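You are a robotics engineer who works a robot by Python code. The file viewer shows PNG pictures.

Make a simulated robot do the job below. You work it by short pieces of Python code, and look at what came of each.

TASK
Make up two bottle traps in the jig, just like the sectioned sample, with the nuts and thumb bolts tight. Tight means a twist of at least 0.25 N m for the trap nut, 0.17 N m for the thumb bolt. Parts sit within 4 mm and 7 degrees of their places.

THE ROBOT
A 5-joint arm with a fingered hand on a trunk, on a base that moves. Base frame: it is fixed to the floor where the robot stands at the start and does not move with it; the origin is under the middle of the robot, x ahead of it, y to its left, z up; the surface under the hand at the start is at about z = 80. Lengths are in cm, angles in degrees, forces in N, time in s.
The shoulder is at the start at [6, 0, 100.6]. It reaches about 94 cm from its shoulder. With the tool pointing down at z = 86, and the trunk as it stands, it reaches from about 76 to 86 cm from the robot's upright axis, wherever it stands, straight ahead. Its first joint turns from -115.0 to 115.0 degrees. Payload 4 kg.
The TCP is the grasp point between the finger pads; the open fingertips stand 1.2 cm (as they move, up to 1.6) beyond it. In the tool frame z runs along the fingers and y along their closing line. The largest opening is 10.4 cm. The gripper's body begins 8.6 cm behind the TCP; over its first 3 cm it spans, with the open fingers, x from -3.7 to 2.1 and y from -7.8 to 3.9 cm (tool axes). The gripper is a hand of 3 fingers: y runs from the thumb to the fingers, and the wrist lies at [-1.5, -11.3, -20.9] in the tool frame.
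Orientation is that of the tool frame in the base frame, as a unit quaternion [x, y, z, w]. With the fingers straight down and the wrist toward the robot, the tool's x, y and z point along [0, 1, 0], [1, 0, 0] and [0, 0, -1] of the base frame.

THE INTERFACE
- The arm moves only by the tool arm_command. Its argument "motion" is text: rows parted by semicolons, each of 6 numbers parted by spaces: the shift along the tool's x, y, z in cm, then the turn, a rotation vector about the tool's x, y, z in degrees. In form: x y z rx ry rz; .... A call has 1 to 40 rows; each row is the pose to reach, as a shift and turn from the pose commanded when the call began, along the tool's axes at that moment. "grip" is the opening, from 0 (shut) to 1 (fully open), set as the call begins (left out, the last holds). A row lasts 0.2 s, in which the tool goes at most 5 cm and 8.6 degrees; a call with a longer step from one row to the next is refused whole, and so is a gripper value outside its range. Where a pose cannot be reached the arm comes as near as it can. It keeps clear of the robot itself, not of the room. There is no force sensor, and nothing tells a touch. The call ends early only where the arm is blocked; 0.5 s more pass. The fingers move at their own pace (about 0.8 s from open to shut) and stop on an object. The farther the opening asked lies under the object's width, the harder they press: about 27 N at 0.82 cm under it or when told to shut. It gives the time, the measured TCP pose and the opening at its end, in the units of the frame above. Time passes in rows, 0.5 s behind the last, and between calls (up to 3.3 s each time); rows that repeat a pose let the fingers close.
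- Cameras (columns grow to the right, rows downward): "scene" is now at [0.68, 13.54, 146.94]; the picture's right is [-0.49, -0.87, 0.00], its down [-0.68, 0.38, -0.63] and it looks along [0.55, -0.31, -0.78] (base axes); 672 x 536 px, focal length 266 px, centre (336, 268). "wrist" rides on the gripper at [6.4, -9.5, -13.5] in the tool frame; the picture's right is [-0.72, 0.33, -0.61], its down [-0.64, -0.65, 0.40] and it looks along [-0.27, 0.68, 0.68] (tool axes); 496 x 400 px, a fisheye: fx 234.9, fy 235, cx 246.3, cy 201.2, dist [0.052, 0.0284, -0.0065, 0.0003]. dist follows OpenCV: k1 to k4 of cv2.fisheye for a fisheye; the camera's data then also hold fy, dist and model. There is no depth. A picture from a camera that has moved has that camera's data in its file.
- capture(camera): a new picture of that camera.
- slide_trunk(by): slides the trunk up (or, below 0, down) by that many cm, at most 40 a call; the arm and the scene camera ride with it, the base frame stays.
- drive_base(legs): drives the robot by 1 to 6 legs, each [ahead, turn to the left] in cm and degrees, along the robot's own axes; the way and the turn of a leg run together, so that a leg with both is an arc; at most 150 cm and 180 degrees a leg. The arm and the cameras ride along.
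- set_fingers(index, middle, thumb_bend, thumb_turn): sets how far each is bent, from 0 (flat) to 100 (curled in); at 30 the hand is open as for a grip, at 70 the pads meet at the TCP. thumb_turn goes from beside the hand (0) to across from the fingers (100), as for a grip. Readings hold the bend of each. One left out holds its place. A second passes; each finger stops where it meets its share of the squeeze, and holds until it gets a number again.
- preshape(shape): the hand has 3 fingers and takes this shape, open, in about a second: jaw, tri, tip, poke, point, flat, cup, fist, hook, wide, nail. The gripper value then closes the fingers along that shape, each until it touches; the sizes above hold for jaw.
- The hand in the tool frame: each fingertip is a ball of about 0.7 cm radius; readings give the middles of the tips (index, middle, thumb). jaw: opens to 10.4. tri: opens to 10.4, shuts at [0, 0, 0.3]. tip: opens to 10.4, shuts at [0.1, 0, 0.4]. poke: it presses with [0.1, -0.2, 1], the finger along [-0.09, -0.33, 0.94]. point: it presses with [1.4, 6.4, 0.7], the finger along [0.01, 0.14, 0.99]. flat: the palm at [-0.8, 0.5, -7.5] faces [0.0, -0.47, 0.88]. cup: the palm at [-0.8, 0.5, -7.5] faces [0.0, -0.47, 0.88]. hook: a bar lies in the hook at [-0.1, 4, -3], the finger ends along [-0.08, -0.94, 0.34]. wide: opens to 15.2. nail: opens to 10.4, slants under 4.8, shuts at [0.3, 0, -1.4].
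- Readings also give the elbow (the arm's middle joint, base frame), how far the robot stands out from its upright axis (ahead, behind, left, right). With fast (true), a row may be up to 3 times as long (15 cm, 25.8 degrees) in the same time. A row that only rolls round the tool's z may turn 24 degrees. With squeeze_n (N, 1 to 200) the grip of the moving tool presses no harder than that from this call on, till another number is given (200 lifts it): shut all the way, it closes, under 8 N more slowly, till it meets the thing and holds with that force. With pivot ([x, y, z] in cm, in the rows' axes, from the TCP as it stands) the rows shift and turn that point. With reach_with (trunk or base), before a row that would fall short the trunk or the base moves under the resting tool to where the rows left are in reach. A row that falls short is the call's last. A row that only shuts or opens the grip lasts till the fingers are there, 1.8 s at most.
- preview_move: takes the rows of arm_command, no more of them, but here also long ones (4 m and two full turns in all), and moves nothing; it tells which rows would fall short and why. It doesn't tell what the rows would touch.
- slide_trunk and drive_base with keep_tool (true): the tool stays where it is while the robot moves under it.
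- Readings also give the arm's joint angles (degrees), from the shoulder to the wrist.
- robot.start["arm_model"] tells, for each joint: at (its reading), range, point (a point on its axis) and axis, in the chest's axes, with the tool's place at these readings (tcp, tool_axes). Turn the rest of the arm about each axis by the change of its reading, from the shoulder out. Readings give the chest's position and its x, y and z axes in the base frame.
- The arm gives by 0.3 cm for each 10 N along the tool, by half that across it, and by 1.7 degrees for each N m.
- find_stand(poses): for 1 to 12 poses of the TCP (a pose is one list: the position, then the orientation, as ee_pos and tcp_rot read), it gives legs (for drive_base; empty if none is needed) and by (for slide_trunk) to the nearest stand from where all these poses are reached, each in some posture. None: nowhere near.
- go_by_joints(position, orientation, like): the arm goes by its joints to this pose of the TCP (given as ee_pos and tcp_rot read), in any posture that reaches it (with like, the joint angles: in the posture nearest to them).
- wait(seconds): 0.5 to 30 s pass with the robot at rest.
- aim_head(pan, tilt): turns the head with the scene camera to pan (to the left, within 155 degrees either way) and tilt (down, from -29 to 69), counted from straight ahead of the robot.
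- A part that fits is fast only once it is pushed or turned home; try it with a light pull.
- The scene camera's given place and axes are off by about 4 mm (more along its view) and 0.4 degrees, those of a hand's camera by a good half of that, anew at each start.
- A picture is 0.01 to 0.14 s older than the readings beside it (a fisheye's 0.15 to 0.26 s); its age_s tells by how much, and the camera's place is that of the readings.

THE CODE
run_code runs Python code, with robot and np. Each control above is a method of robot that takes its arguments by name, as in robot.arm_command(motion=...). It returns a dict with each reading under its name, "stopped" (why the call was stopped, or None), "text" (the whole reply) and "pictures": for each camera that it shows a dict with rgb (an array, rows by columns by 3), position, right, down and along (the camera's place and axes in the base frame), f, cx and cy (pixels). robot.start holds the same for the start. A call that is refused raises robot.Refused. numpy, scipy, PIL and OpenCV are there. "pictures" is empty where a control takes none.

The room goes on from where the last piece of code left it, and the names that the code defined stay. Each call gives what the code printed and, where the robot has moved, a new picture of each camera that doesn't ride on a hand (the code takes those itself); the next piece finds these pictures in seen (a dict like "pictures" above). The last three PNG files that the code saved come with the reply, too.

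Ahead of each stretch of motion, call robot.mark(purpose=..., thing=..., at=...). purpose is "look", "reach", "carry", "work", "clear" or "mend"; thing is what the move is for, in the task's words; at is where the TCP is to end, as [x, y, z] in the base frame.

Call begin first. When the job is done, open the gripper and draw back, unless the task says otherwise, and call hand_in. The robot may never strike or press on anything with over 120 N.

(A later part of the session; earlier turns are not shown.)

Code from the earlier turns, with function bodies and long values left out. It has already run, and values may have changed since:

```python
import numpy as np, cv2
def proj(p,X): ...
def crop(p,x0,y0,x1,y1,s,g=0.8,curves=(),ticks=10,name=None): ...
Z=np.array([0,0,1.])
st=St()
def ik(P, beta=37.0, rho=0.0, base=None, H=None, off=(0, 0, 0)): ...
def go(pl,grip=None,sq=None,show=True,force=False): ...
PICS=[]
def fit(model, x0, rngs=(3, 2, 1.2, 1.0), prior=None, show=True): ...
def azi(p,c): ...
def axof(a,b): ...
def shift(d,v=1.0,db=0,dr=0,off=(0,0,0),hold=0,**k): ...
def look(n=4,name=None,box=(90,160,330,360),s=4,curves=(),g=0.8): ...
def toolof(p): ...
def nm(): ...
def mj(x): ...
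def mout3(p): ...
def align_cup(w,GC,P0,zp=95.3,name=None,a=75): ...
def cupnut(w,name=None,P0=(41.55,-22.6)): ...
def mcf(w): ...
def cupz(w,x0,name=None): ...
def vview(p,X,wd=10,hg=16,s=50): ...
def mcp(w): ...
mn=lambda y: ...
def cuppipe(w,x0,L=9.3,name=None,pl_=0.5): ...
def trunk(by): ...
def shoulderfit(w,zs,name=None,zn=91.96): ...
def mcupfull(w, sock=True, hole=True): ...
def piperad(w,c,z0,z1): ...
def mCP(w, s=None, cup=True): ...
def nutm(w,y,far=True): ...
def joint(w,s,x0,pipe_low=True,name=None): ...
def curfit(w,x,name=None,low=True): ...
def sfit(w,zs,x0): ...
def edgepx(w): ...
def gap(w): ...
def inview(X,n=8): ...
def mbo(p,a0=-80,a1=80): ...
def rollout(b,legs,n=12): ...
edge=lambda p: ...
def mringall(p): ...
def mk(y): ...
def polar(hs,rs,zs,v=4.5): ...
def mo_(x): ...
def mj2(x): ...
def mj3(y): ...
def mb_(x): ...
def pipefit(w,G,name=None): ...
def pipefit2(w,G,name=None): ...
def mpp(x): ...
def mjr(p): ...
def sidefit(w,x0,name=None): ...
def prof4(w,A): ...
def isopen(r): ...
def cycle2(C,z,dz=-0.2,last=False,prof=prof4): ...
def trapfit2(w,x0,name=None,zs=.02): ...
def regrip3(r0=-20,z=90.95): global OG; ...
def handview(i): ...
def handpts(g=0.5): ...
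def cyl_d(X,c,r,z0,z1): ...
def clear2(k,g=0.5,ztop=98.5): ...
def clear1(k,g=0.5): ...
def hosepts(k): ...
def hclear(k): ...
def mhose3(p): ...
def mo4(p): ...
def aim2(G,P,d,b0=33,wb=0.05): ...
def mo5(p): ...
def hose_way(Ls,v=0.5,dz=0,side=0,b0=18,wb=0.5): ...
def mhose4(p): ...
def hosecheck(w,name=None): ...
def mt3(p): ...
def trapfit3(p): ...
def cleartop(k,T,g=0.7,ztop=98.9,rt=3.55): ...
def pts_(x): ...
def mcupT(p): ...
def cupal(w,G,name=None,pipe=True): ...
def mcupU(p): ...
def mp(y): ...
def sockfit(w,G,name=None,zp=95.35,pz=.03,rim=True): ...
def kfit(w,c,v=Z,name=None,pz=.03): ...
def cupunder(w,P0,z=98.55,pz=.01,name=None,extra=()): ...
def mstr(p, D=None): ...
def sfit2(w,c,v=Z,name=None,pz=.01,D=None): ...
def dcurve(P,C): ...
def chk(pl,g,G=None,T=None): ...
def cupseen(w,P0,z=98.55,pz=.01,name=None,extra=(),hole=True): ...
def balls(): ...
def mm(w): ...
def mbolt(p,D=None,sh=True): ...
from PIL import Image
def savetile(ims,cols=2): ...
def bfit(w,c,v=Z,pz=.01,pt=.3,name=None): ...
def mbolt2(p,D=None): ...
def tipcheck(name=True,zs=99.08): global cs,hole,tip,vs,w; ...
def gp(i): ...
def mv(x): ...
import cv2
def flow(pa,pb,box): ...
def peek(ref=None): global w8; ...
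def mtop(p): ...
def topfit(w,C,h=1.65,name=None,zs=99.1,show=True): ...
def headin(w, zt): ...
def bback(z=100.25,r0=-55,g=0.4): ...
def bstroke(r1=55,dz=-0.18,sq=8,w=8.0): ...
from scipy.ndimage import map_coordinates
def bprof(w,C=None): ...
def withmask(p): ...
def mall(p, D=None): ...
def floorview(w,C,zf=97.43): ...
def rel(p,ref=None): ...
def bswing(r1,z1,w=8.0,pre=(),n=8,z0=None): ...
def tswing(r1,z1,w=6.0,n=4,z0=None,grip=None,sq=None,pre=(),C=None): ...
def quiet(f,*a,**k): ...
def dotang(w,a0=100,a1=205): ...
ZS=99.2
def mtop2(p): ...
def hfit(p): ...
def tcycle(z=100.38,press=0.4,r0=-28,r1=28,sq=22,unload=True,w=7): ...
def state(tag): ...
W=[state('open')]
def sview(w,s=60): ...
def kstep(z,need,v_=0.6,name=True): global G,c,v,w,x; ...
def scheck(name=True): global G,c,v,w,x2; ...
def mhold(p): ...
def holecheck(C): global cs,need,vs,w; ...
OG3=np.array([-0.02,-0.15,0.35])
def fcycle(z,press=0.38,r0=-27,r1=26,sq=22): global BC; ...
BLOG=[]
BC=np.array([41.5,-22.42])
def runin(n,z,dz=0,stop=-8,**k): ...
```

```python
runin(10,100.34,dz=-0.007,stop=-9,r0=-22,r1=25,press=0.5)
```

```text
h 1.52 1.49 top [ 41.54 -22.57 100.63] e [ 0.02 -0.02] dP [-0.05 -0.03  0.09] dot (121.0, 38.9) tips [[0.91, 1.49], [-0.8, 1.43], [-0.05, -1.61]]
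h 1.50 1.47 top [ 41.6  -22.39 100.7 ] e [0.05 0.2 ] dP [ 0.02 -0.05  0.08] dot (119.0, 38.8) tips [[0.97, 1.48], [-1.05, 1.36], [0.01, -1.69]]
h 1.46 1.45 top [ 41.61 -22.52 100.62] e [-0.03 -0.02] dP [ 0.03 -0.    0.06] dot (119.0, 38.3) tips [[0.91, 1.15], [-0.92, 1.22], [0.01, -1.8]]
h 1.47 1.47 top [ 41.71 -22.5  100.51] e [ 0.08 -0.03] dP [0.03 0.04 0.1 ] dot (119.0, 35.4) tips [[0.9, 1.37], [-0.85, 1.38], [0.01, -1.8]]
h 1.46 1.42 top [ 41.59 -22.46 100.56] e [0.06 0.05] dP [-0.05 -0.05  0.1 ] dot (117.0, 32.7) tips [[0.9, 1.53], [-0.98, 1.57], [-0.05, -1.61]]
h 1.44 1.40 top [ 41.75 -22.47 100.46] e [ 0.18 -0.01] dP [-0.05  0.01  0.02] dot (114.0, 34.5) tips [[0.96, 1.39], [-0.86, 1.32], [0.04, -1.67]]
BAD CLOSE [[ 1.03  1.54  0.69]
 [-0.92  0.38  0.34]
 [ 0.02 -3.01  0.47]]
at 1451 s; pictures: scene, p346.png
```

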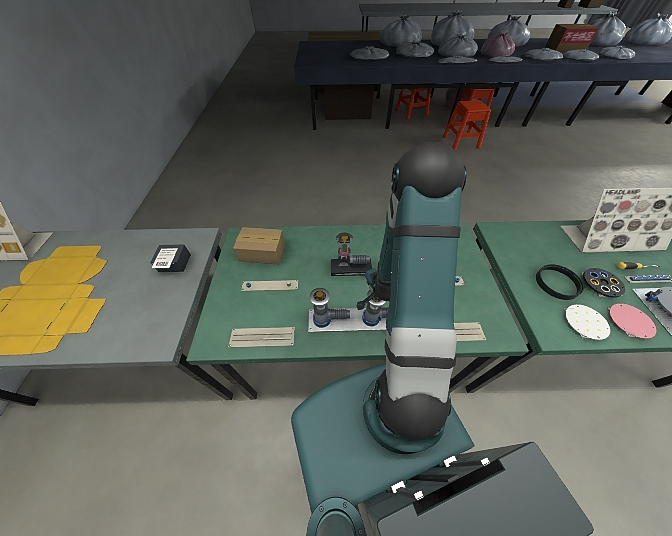

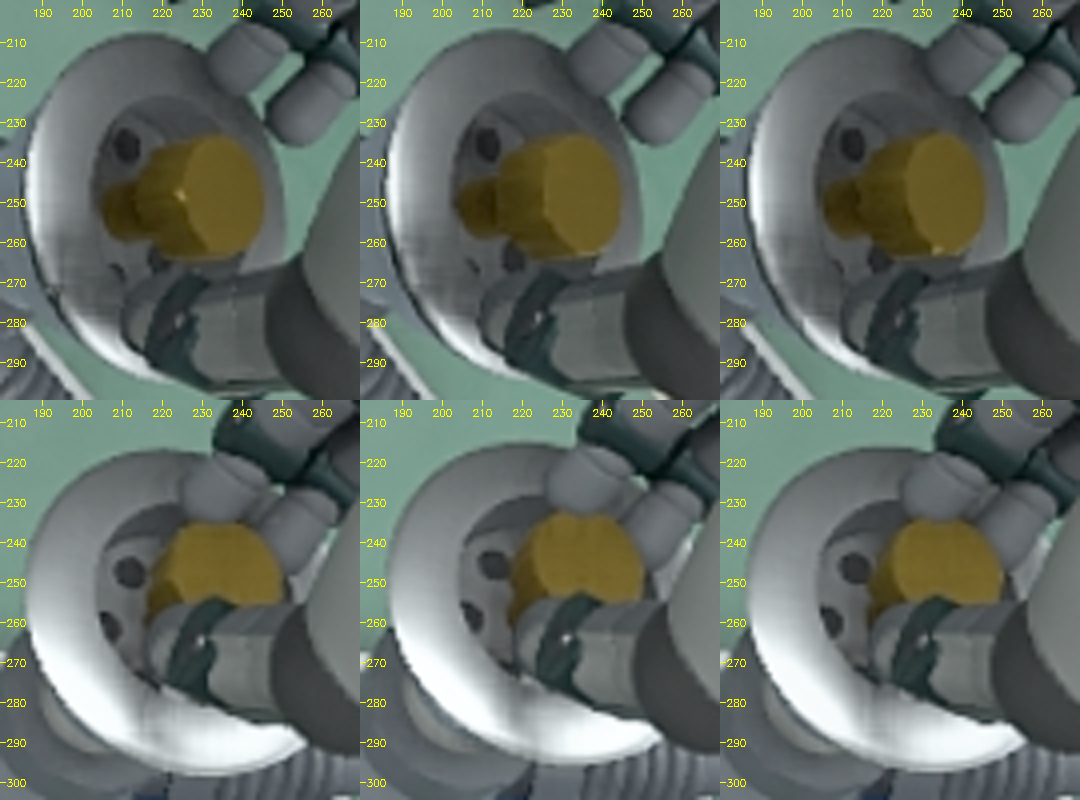

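```python
runin(8,100.33,dz=-0.003,stop=-8,r0=-16,r1=24,press=0.5,sq=25)
```

```text
h 1.24 1.23 top [ 41.52 -22.66 100.45] e [-0.08 -0.09] dP [-0.05 -0.05 -0.02] dot (120.0, 31.1) tips [[1.0, 1.43], [-0.89, 1.41], [-0.02, -1.73]]
h 1.44 1.38 top [ 41.61 -22.55 100.55] e [-0.04  0.01] dP [ 0.    0.01 -0.02] dot (117.0, 32.7) tips [[0.85, 1.35], [-0.93, 1.3], [-0.02, -1.83]]
h 1.38 1.36 top [ 41.66 -22.44 100.45] e [0.07 0.15] dP [-0.02 -0.06  0.01] dot (117.0, 25.8) tips [[0.87, 1.74], [-0.91, 1.51], [0.04, -1.57]]
h 1.36 1.33 top [ 41.62 -22.55 100.53] e [-0.07 -0.12] dP [0.02 0.03 0.02] dot (110.0, 29.4) tips [[0.98, 1.21], [-0.88, 1.32], [0.18, -1.93]]
h 1.40 1.36 top [ 41.51 -22.5  100.55] e [0.01 0.  ] dP [-0.16  0.04  0.  ] dot (112.0, 26.0) tips [[0.97, 1.34], [-0.87, 1.33], [0.09, -1.8]]
h 1.37 1.38 top [ 41.76 -22.57 100.41] e [0.15 0.04] dP [-0.02 -0.06  0.02] dot (159.0, 32.6) tips [[1.13, 1.13], [-0.81, 1.15], [-0.01, -1.95]]
cup moved -13.0
at 1491 s; pictures: scene, p347.png
```

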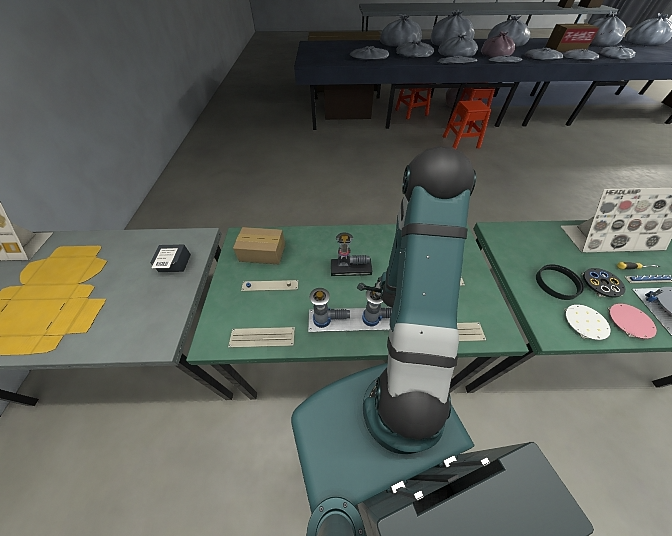

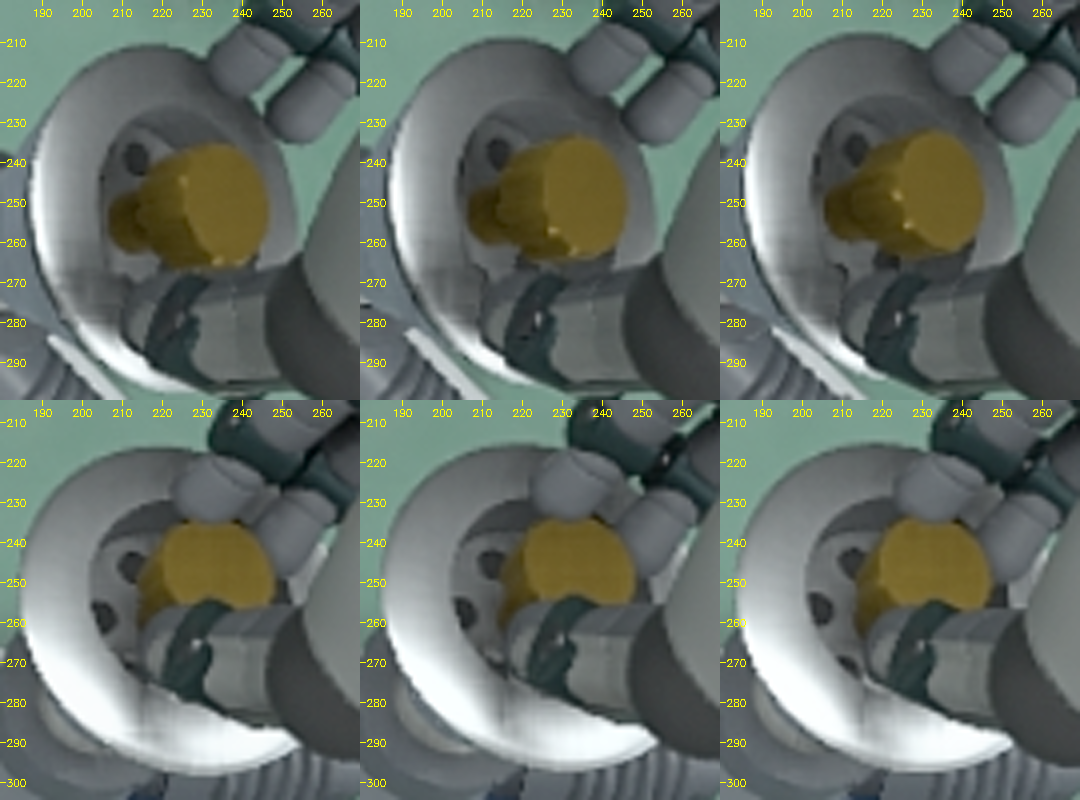

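```python
DOFF=5
runin(7,100.3,stop=-8,r0=-15,r1=23,press=0.55,sq=27)
```

```text
h 1.35 1.32 top [ 41.76 -22.63 100.36] e [ 0.08 -0.11] dP [ 0.03  0.01 -0.05] dot (165.0, 38.6) tips [[1.03, 1.5], [-1.03, 1.39], [-0.09, -1.64]]
h 1.38 1.35 top [ 41.75 -22.51 100.44] e [-0.01  0.08] dP [ 0.07 -0.02  0.08] dot (171.0, 32.9) tips [[1.19, 1.04], [-0.93, 1.24], [0.03, -1.74]]
h 1.34 1.33 top [ 41.66 -22.44 100.48] e [-0.01  0.19] dP [ 0.01 -0.13  0.1 ] dot (172.0, 30.0) tips [[0.84, 1.39], [-1.09, 1.17], [-0.02, -1.64]]
h 1.40 1.33 top [ 41.82 -22.6  100.26] e [ 0.16 -0.09] dP [-0.01 -0.01  0.06] dot (116.0, 26.4) tips [[0.94, 1.55], [-1.2, 1.4], [-0.03, -1.61]]
h 1.34 1.33 top [ 41.68 -22.43 100.39] e [-0.06  0.06] dP [0.02 0.04 0.02] dot (159.0, 38.2) tips [[0.9, 1.17], [-0.9, 1.3], [0.13, -1.91]]
cup moved -17.0
at 1522 s; pictures: scene, p348.png
```

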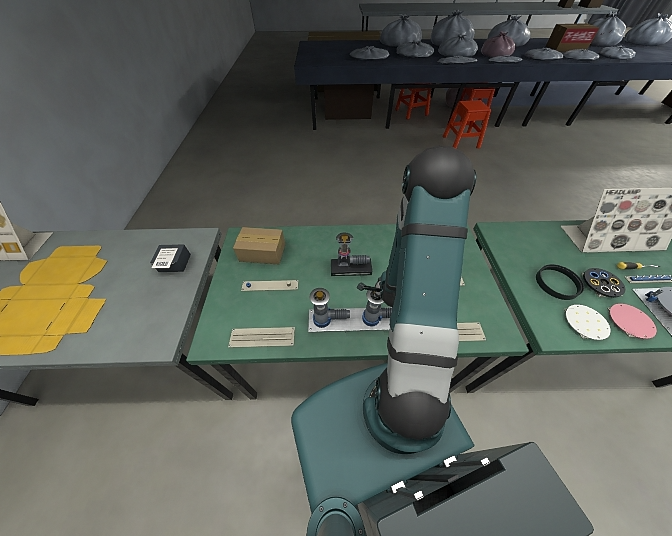

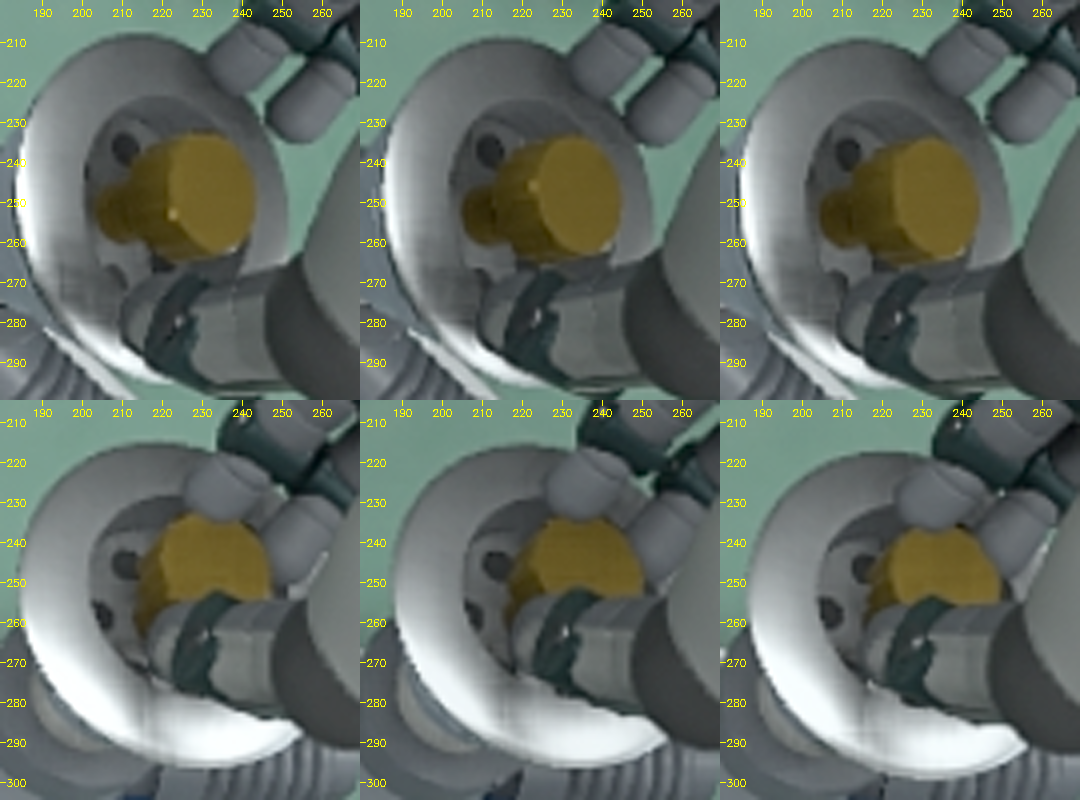

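```python
def state(tag):
    q=np.array(st.r['joint angles'])[[0,1,3,5,6]]-ik(st.P,st.beta,st.rho)['q']; dP=np.array(st.r['ee_pos'])-st.P
    w=quiet(look,3); t=np.array(st.r['fingertips']); Pt,Rt=toolof(w)
    print(tag,'rho %.0f'%st.rho,'dq',q.round(1),'dP',dP.round(2),'dot',dotang(w,85,185),'tips',t.tolist(),'wind %.2f'%(t[:2,0].mean()-t[2,0]),'ball z',(t@Rt.T+Pt)[:,2].round(2))
    return w
def tighten(z,press,r0=-11,r1=24):
    global W
    tswing(r0,z,w=8.4,grip=0.4); W=[state('open')]; x,b=quiet(topfit,W[0],BC,h=1.3,show=False); Pt,Rt=toolof(W[0]); print('top',b.round(2),'h %.2f'%x[5],'e',(b-Pt-Rt@OG3).round(2))
    go(shift((0,0,0)),grip=0,sq=200,show=False); W.append(state('shut')); t=np.array(st.r['fingertips'])
    if min(t[0,1],t[1,1])<0.8 or t[2,1]>-1.35 or max(t[0,1],t[1,1])>1.8: print('BAD CLOSE'); return
    go(shift((0,0,-press),v=0.4),show=False); W.append(state('pressed'))
    tswing((r0+r1)/2+1,z-press,w=5,n=2); W.append(state('turn'))
    if st.r['fingertips'][2][0]>-0.7 and st.r['fingertips'][2][1]<-1.2:
        tswing(r1,z-press,w=5,n=2); W.append(state('turn'))
    savetile([sview(p) for p in W[1:]]+[crop(p,175,200,275,300,3.6,g=0.7) for p in W[1:]],len(W)-1)
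tighten(100.27,1.15)
```

```text
open rho -11 dq [ 0.1 -0.1 -0.1  0.2  0. ] dP [-0.11 -0.02 -0.08] dot (145.0, 20.4, [41.6, -22.49, 99.2]) tips [[0.9, 2.74, 0.46], [-0.96, 2.8, 0.43], [0.05, -2.9, 0.36]] wind -0.08 ball z [ 99.99 100.24 100.2 ]
top [ 41.71 -22.6  100.39] h 1.33 e [-0.01 -0.04  0.17]
shut rho -11 dq [ 0.1  0.  -0.1  0.1  0. ] dP [-0.12  0.11 -0.11] dot (148.0, 18.6, [41.62, -22.35, 99.2]) tips [[0.94, 1.43, 0.38], [-0.83, 1.43, 0.35], [0.08, -1.7, 0.19]] wind -0.03 ball z [100.02 100.25 100.31]
pressed rho -11 dq [ 0.1 -1.6  0.4  0.8  0.1] dP [-0.15 -0.03  0.87] dot (146.0, 19.3, [41.65, -22.34, 99.2]) tips [[0.93, 1.41, 0.43], [-1.04, 1.38, 0.3], [0.08, -1.7, 0.19]] wind -0.14 ball z [ 99.78 100.14 100.1 ]
turn rho 8 dq [ 0.2 -1.4  0.3  1.  -0.5] dP [-0.05 -0.17  0.84] dot (157.0, 27.6, [41.74, -22.55, 99.2]) tips [[1.01, 1.35, 0.45], [-1.04, 1.38, 0.3], [-0.22, -1.6, 0.25]] wind 0.20 ball z [99.88 99.87 99.97]
turn rho 24 dq [ 0.4 -1.4  0.3  0.6 -1.1] dP [-0.1  -0.35  0.77] dot (156.0, 33.2, [41.81, -22.84, 99.2]) tips [[1.08, 1.31, 0.4], [-0.96, 1.47, 0.36], [-0.52, -1.5, 0.17]] wind 0.58 ball z [100.19  99.72  99.98]
at 1531 s; pictures: scene, p349.png
```

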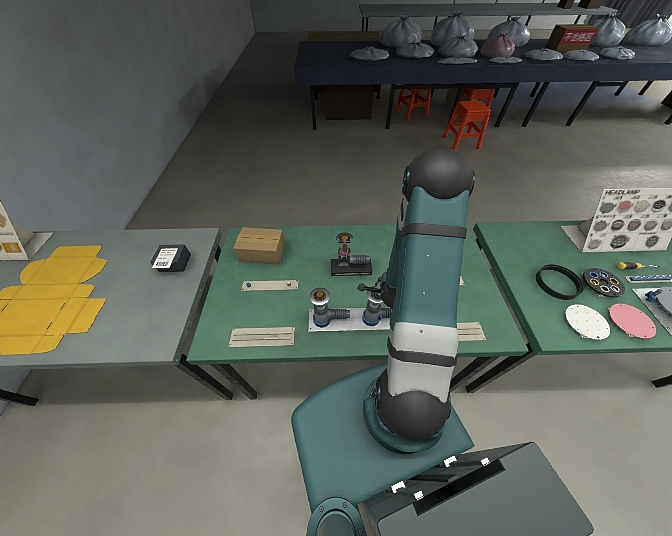

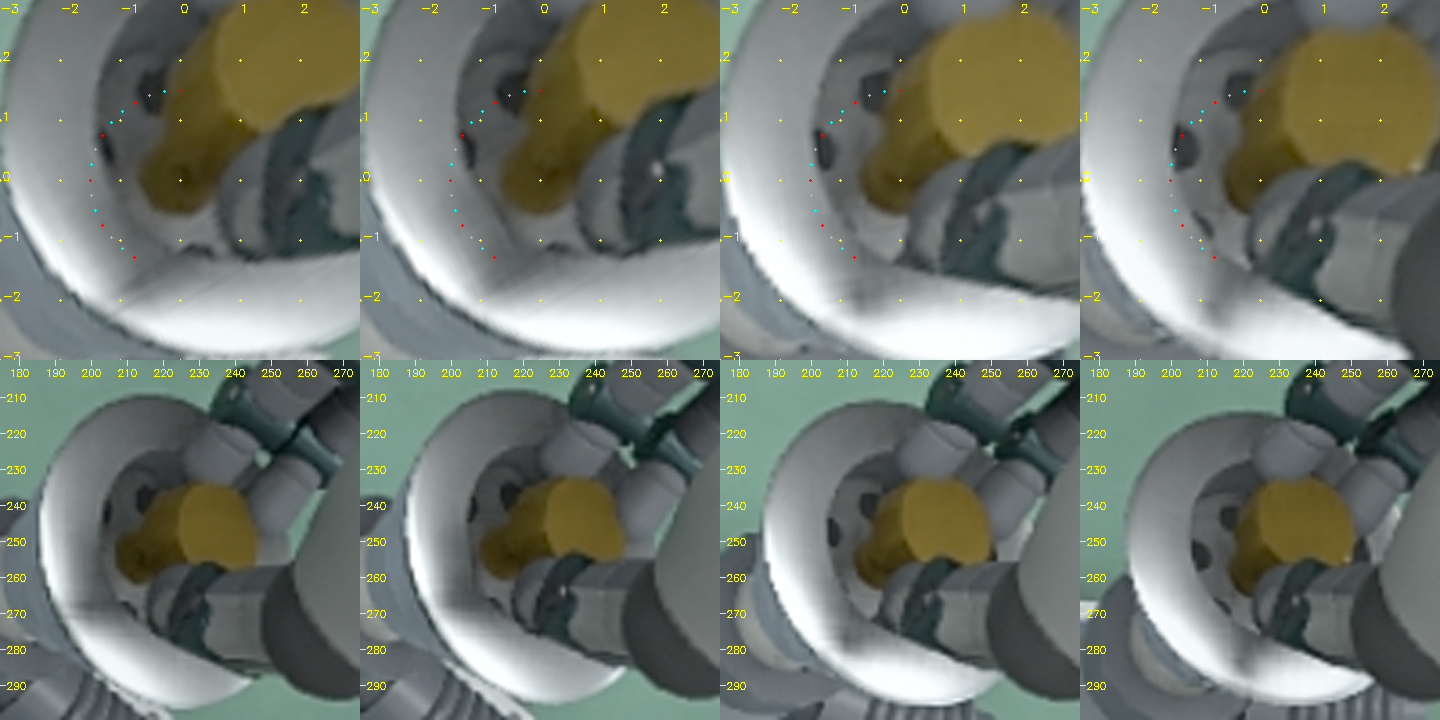

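```python
def ribs(p,C=None,full=False):
    p={k:v for k,v in p.items() if k!='mask'}
    x=fit(mtop2(p),[*(BC if C is None else C),ZS,0,0,1.35,0,0],prior=[.3,.3,.005,.5,.5,.5,.3,.002],rngs=(3,2,1.2,1),show=False)
    c=x[:3]; v=axof(x[3],x[4])[:,2]; az=azi(p,c); a=np.radians(az); e=np.array([np.cos(a),np.sin(a),0]); b=c+v*x[5]+np.cross(Z,e)*x[6]
    A=np.radians(az+180+np.arange(-85,85.1,0.5)); zs=np.arange(-0.15,1.6,0.02)
    X=b+1.2*np.stack([np.cos(A),np.sin(A),0*A],1)[None]-zs[:,None,None]*v
    uv=proj(p,X.reshape(-1,3)); im=np.asarray(p['rgb'],float)
    U=np.stack([map_coordinates(im[...,k],[uv[:,1],uv[:,0]],order=3) for k in range(3)],1).reshape(len(zs),len(A),3)
    return U
ims=[]
for p in [o[0] for o in BLOG[-9:]]+[W[0]]:
    U=ribs(p); L=U[...,:2].mean(2); L=(L-np.percentile(L,3))/(np.percentile(L,98)-np.percentile(L,3))
    ims.append(cv2.resize(np.dstack([(L.clip(0,1)*255).astype(np.uint8)]*3),None,fx=2,fy=1.2))
savetile(ims,1)
```

```text
at 1531 s; pictures: p350.png
```

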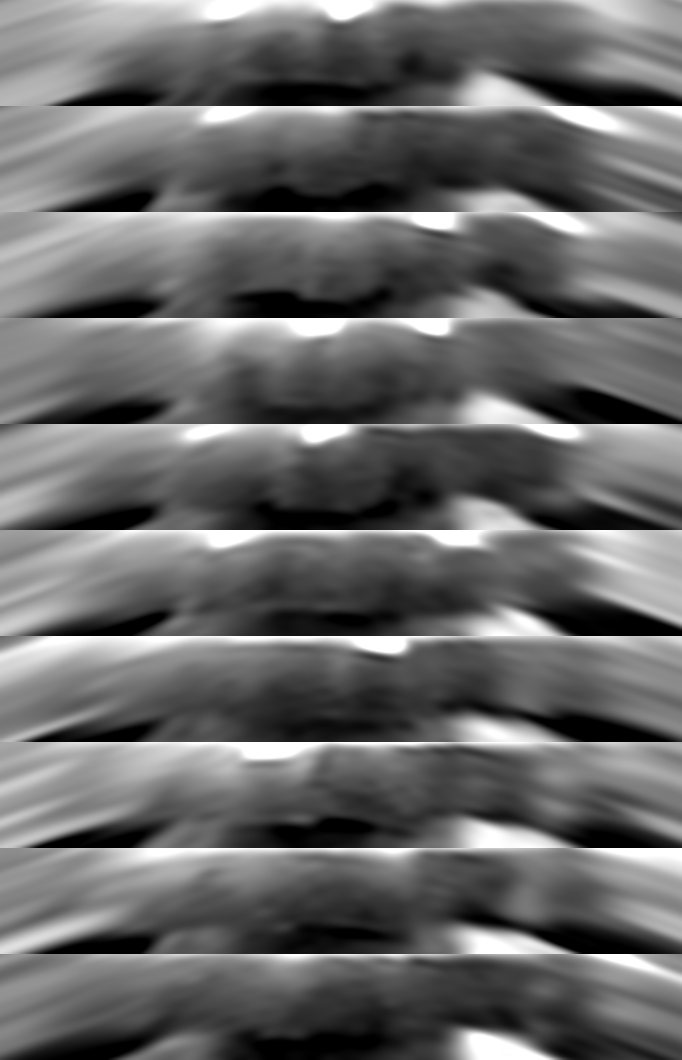

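```python
print(st.r['bend'],st.r['joint angles'])
print(robot.start['arm_model'])
w=quiet(look,8); crop(w,0,0,496,400,2,name=nm(),g=0.8)
Image.fromarray((np.asarray(w['mask'])*255).astype(np.uint8)).save('mask.png')
```

```text
[65.0, 65.0, 62.0, 100.0] [27.1, 41.4, 0.0, 140.5, 0.0, -42.0, 22.9]
{'at': [33.61, -17.62, 0.0, 132.06, 0.0, 28.57, 0.63], 'range': [[-112.0, 112.0], [-18.0, 155.0], [0.0, 0.0], [2.0, 147.0], [0.0, 0.0], [-115.0, 115.0], [-172.0, 172.0]], 'point': [[6.0, -0.01, -9.99], [6.0, -0.01, 0.01], [3.43, 1.7, 9.71], [0.41, 3.71, 33.48], [10.3, -2.87, 32.19], [28.59, -15.02, 22.22], [32.09, -17.35, 16.63]], 'axis': [[0.0, 0.0001, -1.0], [0.5536, 0.8328, 0.0], [0.0, 0.0, 0.0], [0.5536, 0.8328, 0.0], [0.0, 0.0, 0.0], [0.5536, 0.8328, 0.0], [0.5012, -0.3331, -0.7987]], 'slides': [False, False, False, False, False, False, False], 'tcp': [38.9, -20.02, 1.3], 'tool_axes': [[0.5608, 0.8279, 0.0066], [0.8279, -0.5609, -0.0001], [0.0037, 0.0055, -1.0]]}
at 1531 s; pictures: p351.png, mask.png
```

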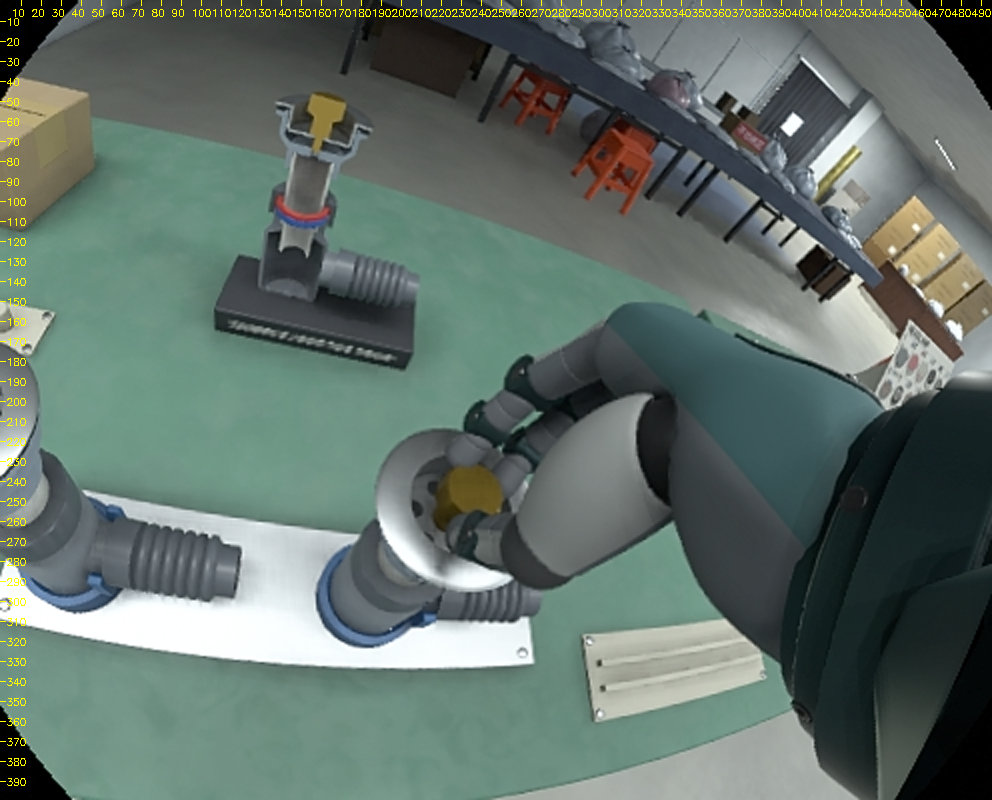

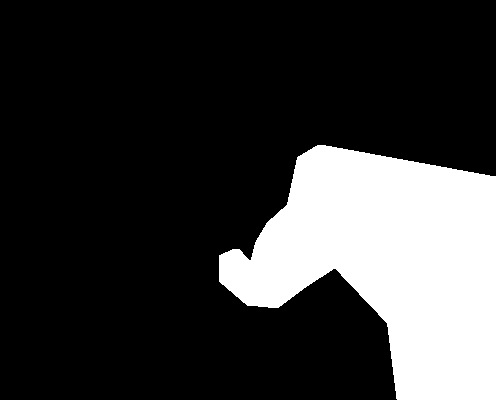

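```python
import inspect
from scipy.spatial.transform import Rotation as Rot
def err(w):
    Pt,Rt=toolof(w); cmd=w.get('cmd')
    return Pt,Rt,cmd
print(W[0].keys())
for w in W:
    Pt,Rt=toolof(w); P,R=w['cmd'][0],w['cmd'][1]
    e=np.degrees(Rot.from_matrix(Rt@R.T).as_rotvec())
    print('dP',(Pt-P).round(2),'tool',(R.T@(Pt-P)).round(2),'rot base',e.round(2),'tool',(R.T@e).round(2), w['r']['joint angles'] if 'r' in w else None)
am=robot.start['arm_model']; print(am)
```

```text
dict_keys(['position', 'right', 'down', 'along', 'f', 'cx', 'cy', 'fy', 'dist', 'model', 'age_s', 'rgb', 'r', 'cmd', 'base', 'raw', 'mask'])
dP [ 0.03 -0.07 -0.06] tool [-0.06  0.03  0.07] rot base [ 0.03  0.07 -0.09] tool [0.09 0.02 0.08] [23.7, 38.5, 0.0, 138.8, 0.0, -34.8, -11.0]
dP [ 0.02 -0.03 -0.11] tool [-0.02  0.03  0.11] rot base [ 0.06  0.1  -0.1 ] tool [0.11 0.05 0.09] [23.7, 38.6, 0.0, 138.8, 0.0, -34.9, -11.0]
dP [-0.03 -0.04  0.84] tool [-0.14 -0.02 -0.83] rot base [-0.01 -0.34 -0.14] tool [-0.32  0.02  0.18] [23.7, 39.2, 0.0, 138.6, 0.0, -35.6, -10.9]
dP [ 0.02 -0.18  0.78] tool [-0.1   0.08 -0.79] rot base [-0.29 -0.12  0.13] tool [-0.21 -0.23 -0.15] [25.6, 39.7, 0.0, 138.8, 0.0, -35.9, 7.0]
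dP [ 0.03 -0.36  0.83] tool [-0.05  0.23 -0.87] rot base [-0.87 -0.37  0.48] tool [-0.66 -0.49 -0.67] [27.1, 41.4, 0.0, 140.5, 0.0, -42.0, 22.9]
{'at': [33.61, -17.62, 0.0, 132.06, 0.0, 28.57, 0.63], 'range': [[-112.0, 112.0], [-18.0, 155.0], [0.0, 0.0], [2.0, 147.0], [0.0, 0.0], [-115.0, 115.0], [-172.0, 172.0]], 'point': [[6.0, -0.01, -9.99], [6.0, -0.01, 0.01], [3.43, 1.7, 9.71], [0.41, 3.71, 33.48], [10.3, -2.87, 32.19], [28.59, -15.02, 22.22], [32.09, -17.35, 16.63]], 'axis': [[0.0, 0.0001, -1.0], [0.5536, 0.8328, 0.0], [0.0, 0.0, 0.0], [0.5536, 0.8328, 0.0], [0.0, 0.0, 0.0], [0.5536, 0.8328, 0.0], [0.5012, -0.3331, -0.7987]], 'slides': [False, False, False, False, False, False, False], 'tcp': [38.9, -20.02, 1.3], 'tool_axes': [[0.5608, 0.8279, 0.0066], [0.8279, -0.5609, -0.0001], [0.0037, 0.0055, -1.0]]}
at 1531 s; pictures: none, as the robot has not moved
```

```python
A7=np.array([0,0.6,0.8]); 
rows=[]
for i,p in enumerate(PICS):
    try:
        if 'r' not in p or p['r']['t']<1000: continue
        if p.get('model') is None: continue
        Pt,Rt=toolof(p); P,R=p['cmd'][0],p['cmd'][1]
        e=np.degrees(Rot.from_matrix(R.T@Rt).as_rotvec()); d=R.T@(Pt-P); t=np.array(p['r']['fingertips'])
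        if t[0,1]>2 : continue
        rows.append((i,p['r']['t']))
        print(i,p['r']['t'],'y %.1f q7 %5.1f'%(P[1],p['r']['joint angles'][6]),'a7 %5.2f'%(e@A7),'e',e.round(2),'d',d.round(2),'tx',t[:,0],'ty',t[:,1])
    except Exception as ex: pass
```

```text
[ 1.51  1.29 -1.59]
425 1131.8 y -2.7 q7   4.5 a7 -0.43 e [-0.62 -0.31 -0.3 ] d [-0.03  0.06 -0.99] tx [ 0.99 -1.02 -0.53] ty [ 1.35  1.46 -1.43]
426 1133.3 y -2.8 q7  20.6 a7 -0.98 e [-1.06 -0.55 -0.81] d [-0.1   0.33 -1.16] tx [ 1.04 -0.97 -0.83] ty [ 1.3   1.6  -1.29]
427 1135.5 y -2.8 q7  21.5 a7 -0.35 e [-0.15 -0.3  -0.21] d [-0.17  0.02 -0.04] tx [ 1.11 -0.99 -0.69] ty [ 1.39  1.58 -1.34]
430 1141.7 y -2.6 q7 -10.0 a7  0.03 e [-0.12 -0.04  0.06] d [ 0.03 -0.    0.07] tx [ 1.02 -0.93  0.16] ty [ 1.23  1.35 -1.6 ]
431 1143.0 y -2.6 q7 -10.0 a7  0.07 e [-0.54 -0.06  0.13] d [-0.12  0.13 -0.88] tx [ 0.99 -0.89 -0.01] ty [ 1.17  1.32 -1.66]
432 1144.4 y -2.7 q7   7.5 a7 -0.42 e [-0.2  -0.31 -0.29] d [ 0.04  0.11 -0.84] tx [ 0.95 -0.87 -0.31] ty [ 1.12  1.49 -1.77]
433 1145.9 y -2.8 q7  23.3 a7 -0.58 e [-0.41 -0.3  -0.5 ] d [ 0.17  0.22 -0.84] tx [ 1.06 -0.87 -0.66] ty [ 1.1   1.49 -1.59]
453 1190.7 y -65.7 q7   0.1 a7  0.11 e [0.08 0.06 0.1 ] d [-0.08  0.19 -0.06] tx [ 0.85 -0.77 -0.04] ty [ 1.37  1.45 -1.85]
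454 1192.0 y -65.7 q7   0.0 a7  0.12 e [0.01 0.04 0.13] d [-0.13  0.11 -0.09] tx [ 0.85 -0.91  0.01] ty [ 1.37  1.51 -1.78]
455 1196.0 y -22.4 q7  -0.8 a7 -0.27 e [-0.12 -0.21 -0.17] d [-0.1   0.15 -0.02] tx [ 0.85 -0.91  0.01] ty [ 1.37  1.51 -1.78]
456 1197.2 y -22.2 q7  -0.6 a7  0.02 e [-0.13 -0.06  0.07] d [-0.14  0.14 -0.08] tx [ 0.85 -0.91  0.01] ty [ 1.37  1.51 -1.78]
457 1198.8 y -22.3 q7  -0.6 a7 -0.04 e [-0.06 -0.09  0.02] d [-0.1   0.03 -0.06] tx [ 0.76 -0.87  0.08] ty [ 1.38  1.4  -1.84]
458 1199.9 y -22.3 q7  -0.6 a7 -0.10 e [-0.2  -0.09 -0.06] d [-0.06  0.11 -0.19] tx [ 0.76 -0.87  0.03] ty [ 1.38  1.4  -1.79]
459 1201.3 y -22.4 q7  12.8 a7 -0.10 e [-0.3  -0.08 -0.06] d [-0.05  0.15 -0.31] tx [ 0.76 -0.92 -0.05] ty [ 1.38  1.47 -1.88]
460 1202.7 y -22.4 q7  12.8 a7 -0.13 e [-0.08 -0.13 -0.07] d [-0.11  0.11  0.08] tx [ 0.76 -0.96  0.02] ty [ 1.38  1.41 -1.79]
462 1213.5 y -22.6 q7  33.6 a7 -0.27 e [ 0.26 -0.38 -0.05] d [-0.19  0.03 -0.02] tx [ 0.92 -0.88 -0.05] ty [ 1.41  1.37 -1.83]
464 1221.1 y -22.6 q7  34.3 a7  0.08 e [-0.1   0.21 -0.06] d [0.18 0.12 0.02] tx [ 0.86 -0.83  0.15] ty [-0.34 -0.07 -0.31]
465 1221.1 y -22.6 q7  34.3 a7  0.08 e [-0.1   0.21 -0.06] d [0.18 0.12 0.02] tx [ 0.86 -0.83  0.15] ty [-0.34 -0.07 -0.31]
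470 1230.4 y -22.5 q7  25.7 a7 -0.09 e [ 0.08 -0.25  0.07] d [-0.27  0.03 -0.05] tx [ 0.89 -0.92  0.13] ty [ 1.32  1.52 -1.73]
472 1234.6 y -22.2 q7 -26.8 a7  0.26 e [-0.19 -0.03  0.34] d [-0.14  0.07 -0.1 ] tx [ 0.96 -0.81  0.  ] ty [ 0.75  0.68 -2.75]
476 1244.4 y -22.5 q7  25.6 a7 -0.38 e [-0.05 -0.24 -0.3 ] d [-0.01  0.03 -0.11] tx [ 0.8  -0.88  0.05] ty [ 1.4   1.55 -1.77]
478 1251.9 y -22.6 q7  25.7 a7 -0.14 e [-0.1  -0.16 -0.06] d [-0.15  0.18 -0.06] tx [ 0.87 -0.88  0.09] ty [ 1.3   1.55 -1.68]
480 1259.7 y -22.6 q7  25.7 a7 -0.18 e [-0.09 -0.12 -0.14] d [-0.03  0.06 -0.15] tx [ 0.86 -0.95  0.02] ty [ 1.19  1.4  -1.77]
482 1268.0 y -22.6 q7  25.7 a7 -0.22 e [-0.16 -0.17 -0.14] d [-0.15  0.   -0.11] tx [ 0.79 -1.05 -0.06] ty [ 1.22  1.4  -1.79]
484 1276.1 y -22.6 q7  26.7 a7 -0.26 e [ 0.15 -0.23 -0.15] d [-0.05  0.06 -0.06] tx [ 0.82 -1.04  0.02] ty [ 1.59  1.47 -1.6 ]
486 1284.7 y -22.6 q7  26.7 a7 -0.19 e [-0.03 -0.18 -0.11] d [-0.12  0.07 -0.  ] tx [ 1.05 -0.88  0.  ] ty [ 1.4   1.24 -1.74]
488 1292.3 y -22.6 q7  26.6 a7 -0.13 e [-0.24 -0.14 -0.06] d [-0.11  0.15 -0.14] tx [ 0.96 -0.77 -0.09] ty [ 1.52  1.34 -1.67]
490 1299.7 y -22.6 q7  26.8 a7 -0.12 e [-0.04 -0.08 -0.09] d [-0.05  0.02 -0.04] tx [ 0.87 -0.91  0.1 ] ty [ 1.41  1.22 -1.96]
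492 1307.9 y -22.6 q7  26.9 a7 -0.04 e [ 0.13 -0.12  0.04] d [-0.15  0.02 -0.02] tx [ 0.82 -0.91 -0.03] ty [ 1.4   1.38 -1.8 ]
494 1315.7 y -22.6 q7  26.7 a7 -0.12 e [-0.15 -0.08 -0.09] d [-0.14 -0.   -0.07] tx [ 0.89 -0.96 -0.12] ty [ 1.24  1.26 -1.82]
496 1323.8 y -22.5 q7  26.5 a7 -0.32 e [-0.01 -0.32 -0.15] d [-0.14  0.09 -0.09] tx [ 0.88 -0.83 -0.04] ty [ 1.49  1.29 -1.79]
498 1332.2 y -22.5 q7  26.6 a7 -0.21 e [-0.21 -0.12 -0.18] d [-0.11  0.16 -0.07] tx [ 0.88 -0.96  0.14] ty [ 1.33  1.41 -1.84]
500 1340.3 y -22.5 q7  26.6 a7 -0.31 e [ 0.02 -0.25 -0.21] d [-0.12 -0.03 -0.1 ] tx [ 0.89 -0.93 -0.01] ty [ 1.36  1.72 -1.58]
502 1348.4 y -22.6 q7  26.6 a7 -0.30 e [ 0.03 -0.28 -0.17] d [-0.09  0.08 -0.09] tx [ 0.92 -0.98  0.06] ty [ 1.25  1.46 -1.82]
504 1356.8 y -22.6 q7  26.6 a7 -0.36 e [ 0.23 -0.37 -0.17] d [-0.07  0.07 -0.1 ] tx [ 0.94 -0.85  0.01] ty [ 1.39  1.55 -1.59]
506 1364.6 y -22.6 q7  26.7 a7 -0.24 e [-0.08 -0.12 -0.22] d [-0.04 -0.04 -0.13] tx [ 0.86 -0.84  0.08] ty [ 1.21  1.56 -1.7 ]
508 1372.5 y -22.7 q7  26.8 a7 -0.11 e [ 0.24 -0.16 -0.02] d [-0.05  0.01 -0.1 ] tx [ 0.88 -1.04 -0.08] ty [ 1.21  1.46 -1.69]
510 1380.9 y -22.6 q7  26.6 a7 -0.44 e [-0.08 -0.29 -0.34] d [-0.07  0.06 -0.11] tx [ 0.88 -0.99  0.04] ty [ 1.35  1.3  -1.75]
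512 1389.0 y -22.7 q7  26.7 a7 -0.22 e [ 0.15 -0.22 -0.11] d [-0.14 -0.05 -0.15] tx [ 0.99 -0.96  0.08] ty [ 1.65  1.6  -1.52]
514 1397.1 y -22.7 q7  26.8 a7 -0.19 e [-0.06 -0.11 -0.16] d [-0.03  0.06 -0.  ] tx [ 0.96 -0.86  0.06] ty [ 1.18  1.34 -1.79]
516 1404.8 y -22.7 q7  26.8 a7 -0.20 e [-0.04 -0.18 -0.12] d [-0.04  0.03 -0.11] tx [ 0.95 -0.87 -0.02] ty [ 1.29  1.38 -1.71]
518 1412.3 y -22.7 q7  24.6 a7 -0.20 e [ 0.14 -0.3  -0.03] d [-0.14  0.19 -0.2 ] tx [ 0.91 -0.8  -0.05] ty [ 1.49  1.43 -1.61]
520 1419.5 y -22.6 q7  24.7 a7 -0.21 e [ 0.12 -0.22 -0.1 ] d [-0.11  0.04 -0.01] tx [ 0.97 -1.05  0.01] ty [ 1.48  1.36 -1.69]
522 1427.0 y -22.6 q7  24.5 a7 -0.25 e [-0.13 -0.26 -0.12] d [-0.23  0.05 -0.12] tx [ 0.91 -0.92  0.01] ty [ 1.15  1.22 -1.8 ]
524 1433.2 y -22.6 q7  24.4 a7 -0.37 e [-0.03 -0.38 -0.18] d [-0.2   0.08 -0.18] tx [ 0.9  -0.85  0.01] ty [ 1.37  1.38 -1.8 ]
526 1439.8 y -22.6 q7  24.6 a7 -0.25 e [-0.21 -0.19 -0.17] d [-0.17  0.1  -0.15] tx [ 0.9  -0.98 -0.05] ty [ 1.53  1.57 -1.61]
528 1446.4 y -22.6 q7  24.7 a7 -0.28 e [ 0.26 -0.29 -0.13] d [-0.05  0.08 -0.08] tx [ 0.96 -0.86  0.04] ty [ 1.39  1.32 -1.67]
531 1457.4 y -22.7 q7  23.7 a7 -0.21 e [ 0.03 -0.2  -0.12] d [-0.06 -0.   -0.04] tx [ 1.   -0.89 -0.02] ty [ 1.43  1.41 -1.73]
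533 1464.0 y -22.7 q7  23.5 a7 -0.23 e [-0.1  -0.27 -0.09] d [-0.25  0.09 -0.12] tx [ 0.85 -0.93 -0.02] ty [ 1.35  1.3  -1.83]
535 1470.9 y -22.6 q7  23.8 a7 -0.17 e [ 0.17 -0.22 -0.04] d [-0.03  0.   -0.08] tx [ 0.87 -0.91  0.04] ty [ 1.74  1.51 -1.57]
537 1478.2 y -22.7 q7  23.7 a7 -0.22 e [-0.12 -0.25 -0.09] d [-0.16  0.05 -0.13] tx [ 0.98 -0.88  0.18] ty [ 1.21  1.32 -1.93]
539 1484.9 y -22.7 q7  23.5 a7 -0.38 e [-0.15 -0.3  -0.25] d [-0.23  0.08 -0.08] tx [ 0.97 -0.87  0.09] ty [ 1.34  1.33 -1.8 ]
541 1491.3 y -22.7 q7  23.4 a7 -0.47 e [ 0.05 -0.42 -0.27] d [-0.14 -0.06 -0.07] tx [ 1.13 -0.81 -0.01] ty [ 1.13  1.15 -1.95]
543 1497.6 y -22.7 q7  22.4 a7 -0.38 e [-0.22 -0.39 -0.18] d [-0.26  0.12 -0.14] tx [ 1.03 -1.03 -0.09] ty [ 1.5   1.39 -1.64]
545 1503.3 y -22.7 q7  22.5 a7 -0.20 e [-0.07 -0.27 -0.05] d [-0.22  0.04 -0.14] tx [ 1.19 -0.93  0.03] ty [ 1.04  1.24 -1.74]
547 1509.3 y -22.6 q7  22.3 a7 -0.32 e [ 0.03 -0.48 -0.04] d [-0.4   0.06 -0.19] tx [ 0.84 -1.09 -0.02] ty [ 1.39  1.17 -1.64]
549 1515.1 y -22.6 q7  22.5 a7 -0.32 e [-0.14 -0.33 -0.16] d [-0.19  0.08 -0.28] tx [ 0.94 -1.2  -0.03] ty [ 1.55  1.4  -1.61]
551 1521.9 y -22.6 q7  22.7 a7 -0.12 e [-0.07 -0.17 -0.03] d [-0.11  0.06 -0.2 ] tx [ 0.9  -0.9   0.13] ty [ 1.17  1.3  -1.91]
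553 1525.9 y -22.4 q7 -11.0 a7  0.10 e [0.11 0.05 0.09] d [-0.02  0.03  0.11] tx [ 0.94 -0.83  0.08] ty [ 1.43  1.43 -1.7 ]
554 1527.4 y -22.4 q7 -10.9 a7  0.16 e [-0.32  0.02  0.18] d [-0.14 -0.02 -0.83] tx [ 0.93 -1.04  0.08] ty [ 1.41  1.38 -1.7 ]
555 1529.1 y -22.6 q7   7.0 a7 -0.25 e [-0.21 -0.23 -0.15] d [-0.1   0.08 -0.79] tx [ 1.01 -1.04 -0.22] ty [ 1.35  1.38 -1.6 ]
556 1530.6 y -22.6 q7  22.9 a7 -0.83 e [-0.66 -0.49 -0.67] d [-0.05  0.23 -0.87] tx [ 1.08 -0.96 -0.52] ty [ 1.31  1.47 -1.5 ]
557 1530.6 y -22.6 q7  22.9 a7 -0.83 e [-0.66 -0.49 -0.67] d [-0.05  0.23 -0.87] tx [ 1.08 -0.96 -0.52] ty [ 1.31  1.47 -1.5 ]
at 1531 s; pictures: none, as the robot has not moved
```

```python
def a7(w):
    Pt,Rt=toolof(w); P,R=w['cmd'][0],w['cmd'][1]
    e=np.degrees(Rot.from_matrix(R.T@Rt).as_rotvec()); d=R.T@(Pt-P)
    print('   a7 %.2f'%(e@A7),'e',e.round(2),'d',d.round(2),'bend',w['r']['bend'],'q',w['r']['joint angles'])
robot.mark(purpose='work',thing='thumb bolt of the right trap',at=[41.7,-22.6,100.2])
W=[state('before')]; a7(W[-1])
r=robot.set_fingers(thumb_turn=94); st.r=r
W.append(state('thumb94')); a7(W[-1])
print(r['text'])
savetile([sview(p) for p in W]+[crop(p,175,200,275,300,3.6,g=0.7) for p in W],len(W))
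```

```text
before rho 24 dq [ 0.4 -1.4  0.3  0.6 -1.1] dP [-0.1  -0.35  0.77] dot (156.0, 34.4, [41.81, -22.84, 99.2]) tips [[1.08, 1.31, 0.4], [-0.96, 1.47, 0.36], [-0.52, -1.5, 0.17]] wind 0.58 ball z [100.19  99.72  99.98]
   a7 -0.83 e [-0.66 -0.49 -0.67] d [-0.05  0.23 -0.87] bend [65.0, 65.0, 62.0, 100.0] q [27.1, 41.4, 0.0, 140.5, 0.0, -42.0, 22.9]
thumb94 rho 24 dq [ 0.2 -0.6  0.2 -0.1 -0.4] dP [-0.06 -0.24  0.34] dot (129.0, 9.9, [42.08, -22.09, 99.2]) tips [[0.84, 1.68, 0.43], [-1.01, -0.03, -0.28], [1.58, -1.46, 0.1]] wind -1.67 ball z [ 99.66  99.85 100.13]
   a7 -0.31 e [-0.58 -0.1  -0.31] d [-0.09  0.18 -0.41] bend [62.0, 74.0, 63.0, 93.0] q [26.9, 42.2, 0.0, 140.4, 0.0, -42.7, 23.6]
t: 1531.8
ee_pos: [41.71, -22.88, 99.8]
tcp_rot: [0.881, 0.455, 0.118, -0.054]
gripper_width: 1.72
shape: fingers
bend: [62.0, 74.0, 63.0, 93.0]
fingertips: [[0.84, 1.68, 0.43], [-1.01, -0.03, -0.28], [1.58, -1.46, 0.1]]
joint angles: [26.9, 42.2, 0.0, 140.4, 0.0, -42.7, 23.6]
elbow: [26.38, -21.08, 155.44]
trunk travel left (down, up): [-83.9, 15.1]
robot x, y, heading: [-4.18, -14.85, 10.1]
stands out: [47.4, 28.6, 32.6, 32.6]
chest position: [-4.08, -14.76, 132.59]
chest axes: [[0.9843, 0.1764, 0.0007], [-0.1764, 0.9843, -0.0001], [-0.0008, 0.0, 1.0]]
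head pan, tilt: [-20.1, 52.1]
at 1532 s; pictures: scene, p352.png
```

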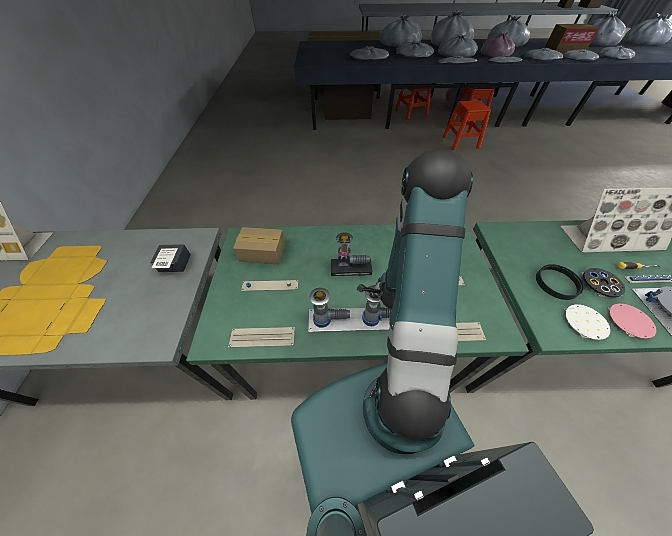

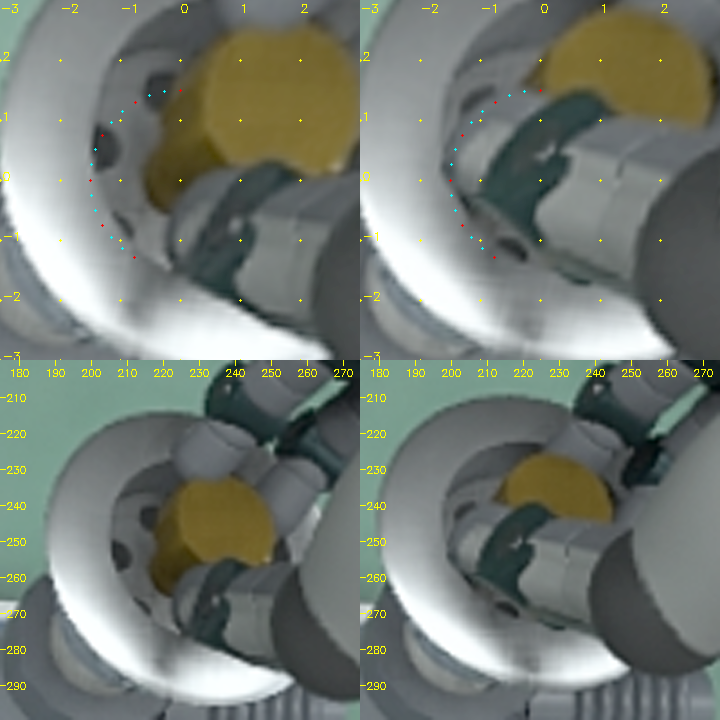

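```python
savetile([crop(W[0],100,150,400,400,2.0,g=0.8),crop(W[1],100,150,400,400,2.0,g=0.8)],2)
```

```text
at 1532 s; pictures: p353.png
```

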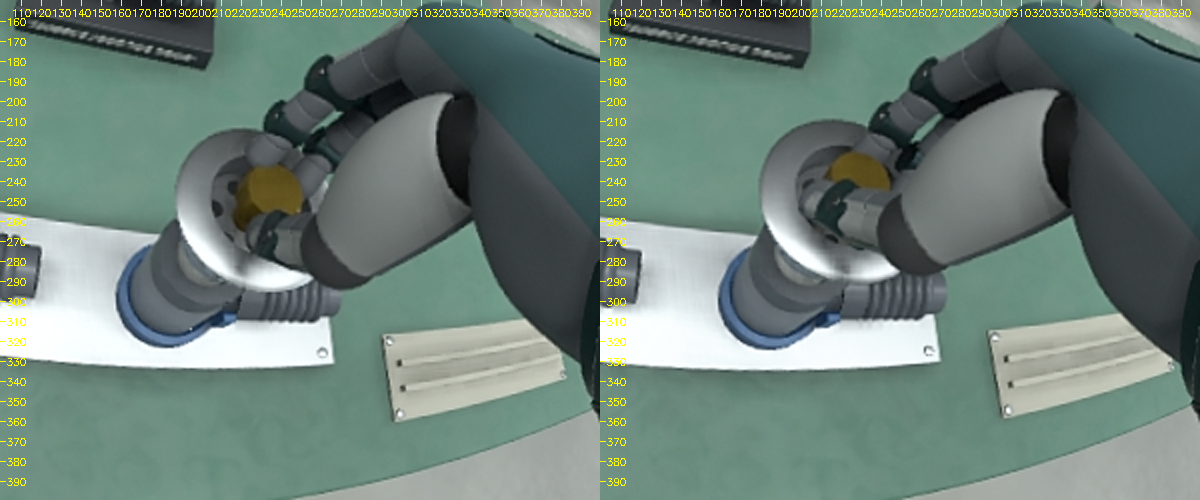

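```python
robot.mark(purpose='mend',thing='thumb bolt of the right trap',at=[41.7,-22.6,100.8])
go(shift((0,0,0.5),v=0.35),show=False); W=[state('unpressed')]; a7(W[-1]); print(st.r['shape'])
go(shift((0,0,0.8),v=0.3),grip=0.45,show=False); W.append(state('open')); a7(W[-1]); print(st.r['shape'])
x,b=quiet(topfit,W[-1],BC,h=1.3,show=False); print('top',b.round(2),'h %.2f'%x[5],x.round(2))
savetile([crop(W[0],100,150,400,400,2.0,g=0.8),crop(W[1],100,150,400,400,2.0,g=0.8)],2)
```

```text
unpressed rho 24 dq [ 0.2  0.2 -0.2 -0.2 -0.4] dP [-0.1  -0.12  0.1 ] dot (130.0, 21.5, [42.32, -22.27, 99.2]) tips [[0.71, 2.0, 0.47], [-1.0, 0.18, -0.12], [1.46, -1.36, 0.16]] wind -1.60 ball z [ 99.72  99.85 100.2 ]
   a7 -0.25 e [-0.22 -0.21 -0.15] d [-0.16  0.08 -0.06] bend [60.0, 73.0, 65.0, 94.0] q [26.9, 41.8, 0.0, 140.5, 0.0, -42.0, 23.6]
fingers
open rho 24 dq [-0.   0.1 -0.2 -0.  -0.1] dP [-0.05 -0.03  0.04] dot (132.0, 50.0, [41.59, -22.4, 99.2]) tips [[0.82, 2.99, 0.35], [-0.88, 3.0, 0.43], [0.1, -3.09, 0.26]] wind -0.13 ball z [100.61 100.09 100.51]
   a7 -0.10 e [-0.03  0.01 -0.13] d [0.03 0.01 0.04] bend [51.0, 52.0, 53.0, 100.0] q [26.7, 40.0, 0.0, 141.1, 0.0, -40.7, 23.9]
tri
top [ 41.44 -22.24 101.02] h 1.44 [ 41.45 -22.32  99.58  -3.23   0.35   1.44  -0.01  -0.01]
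at 1535 s; pictures: scene, p354.png
```

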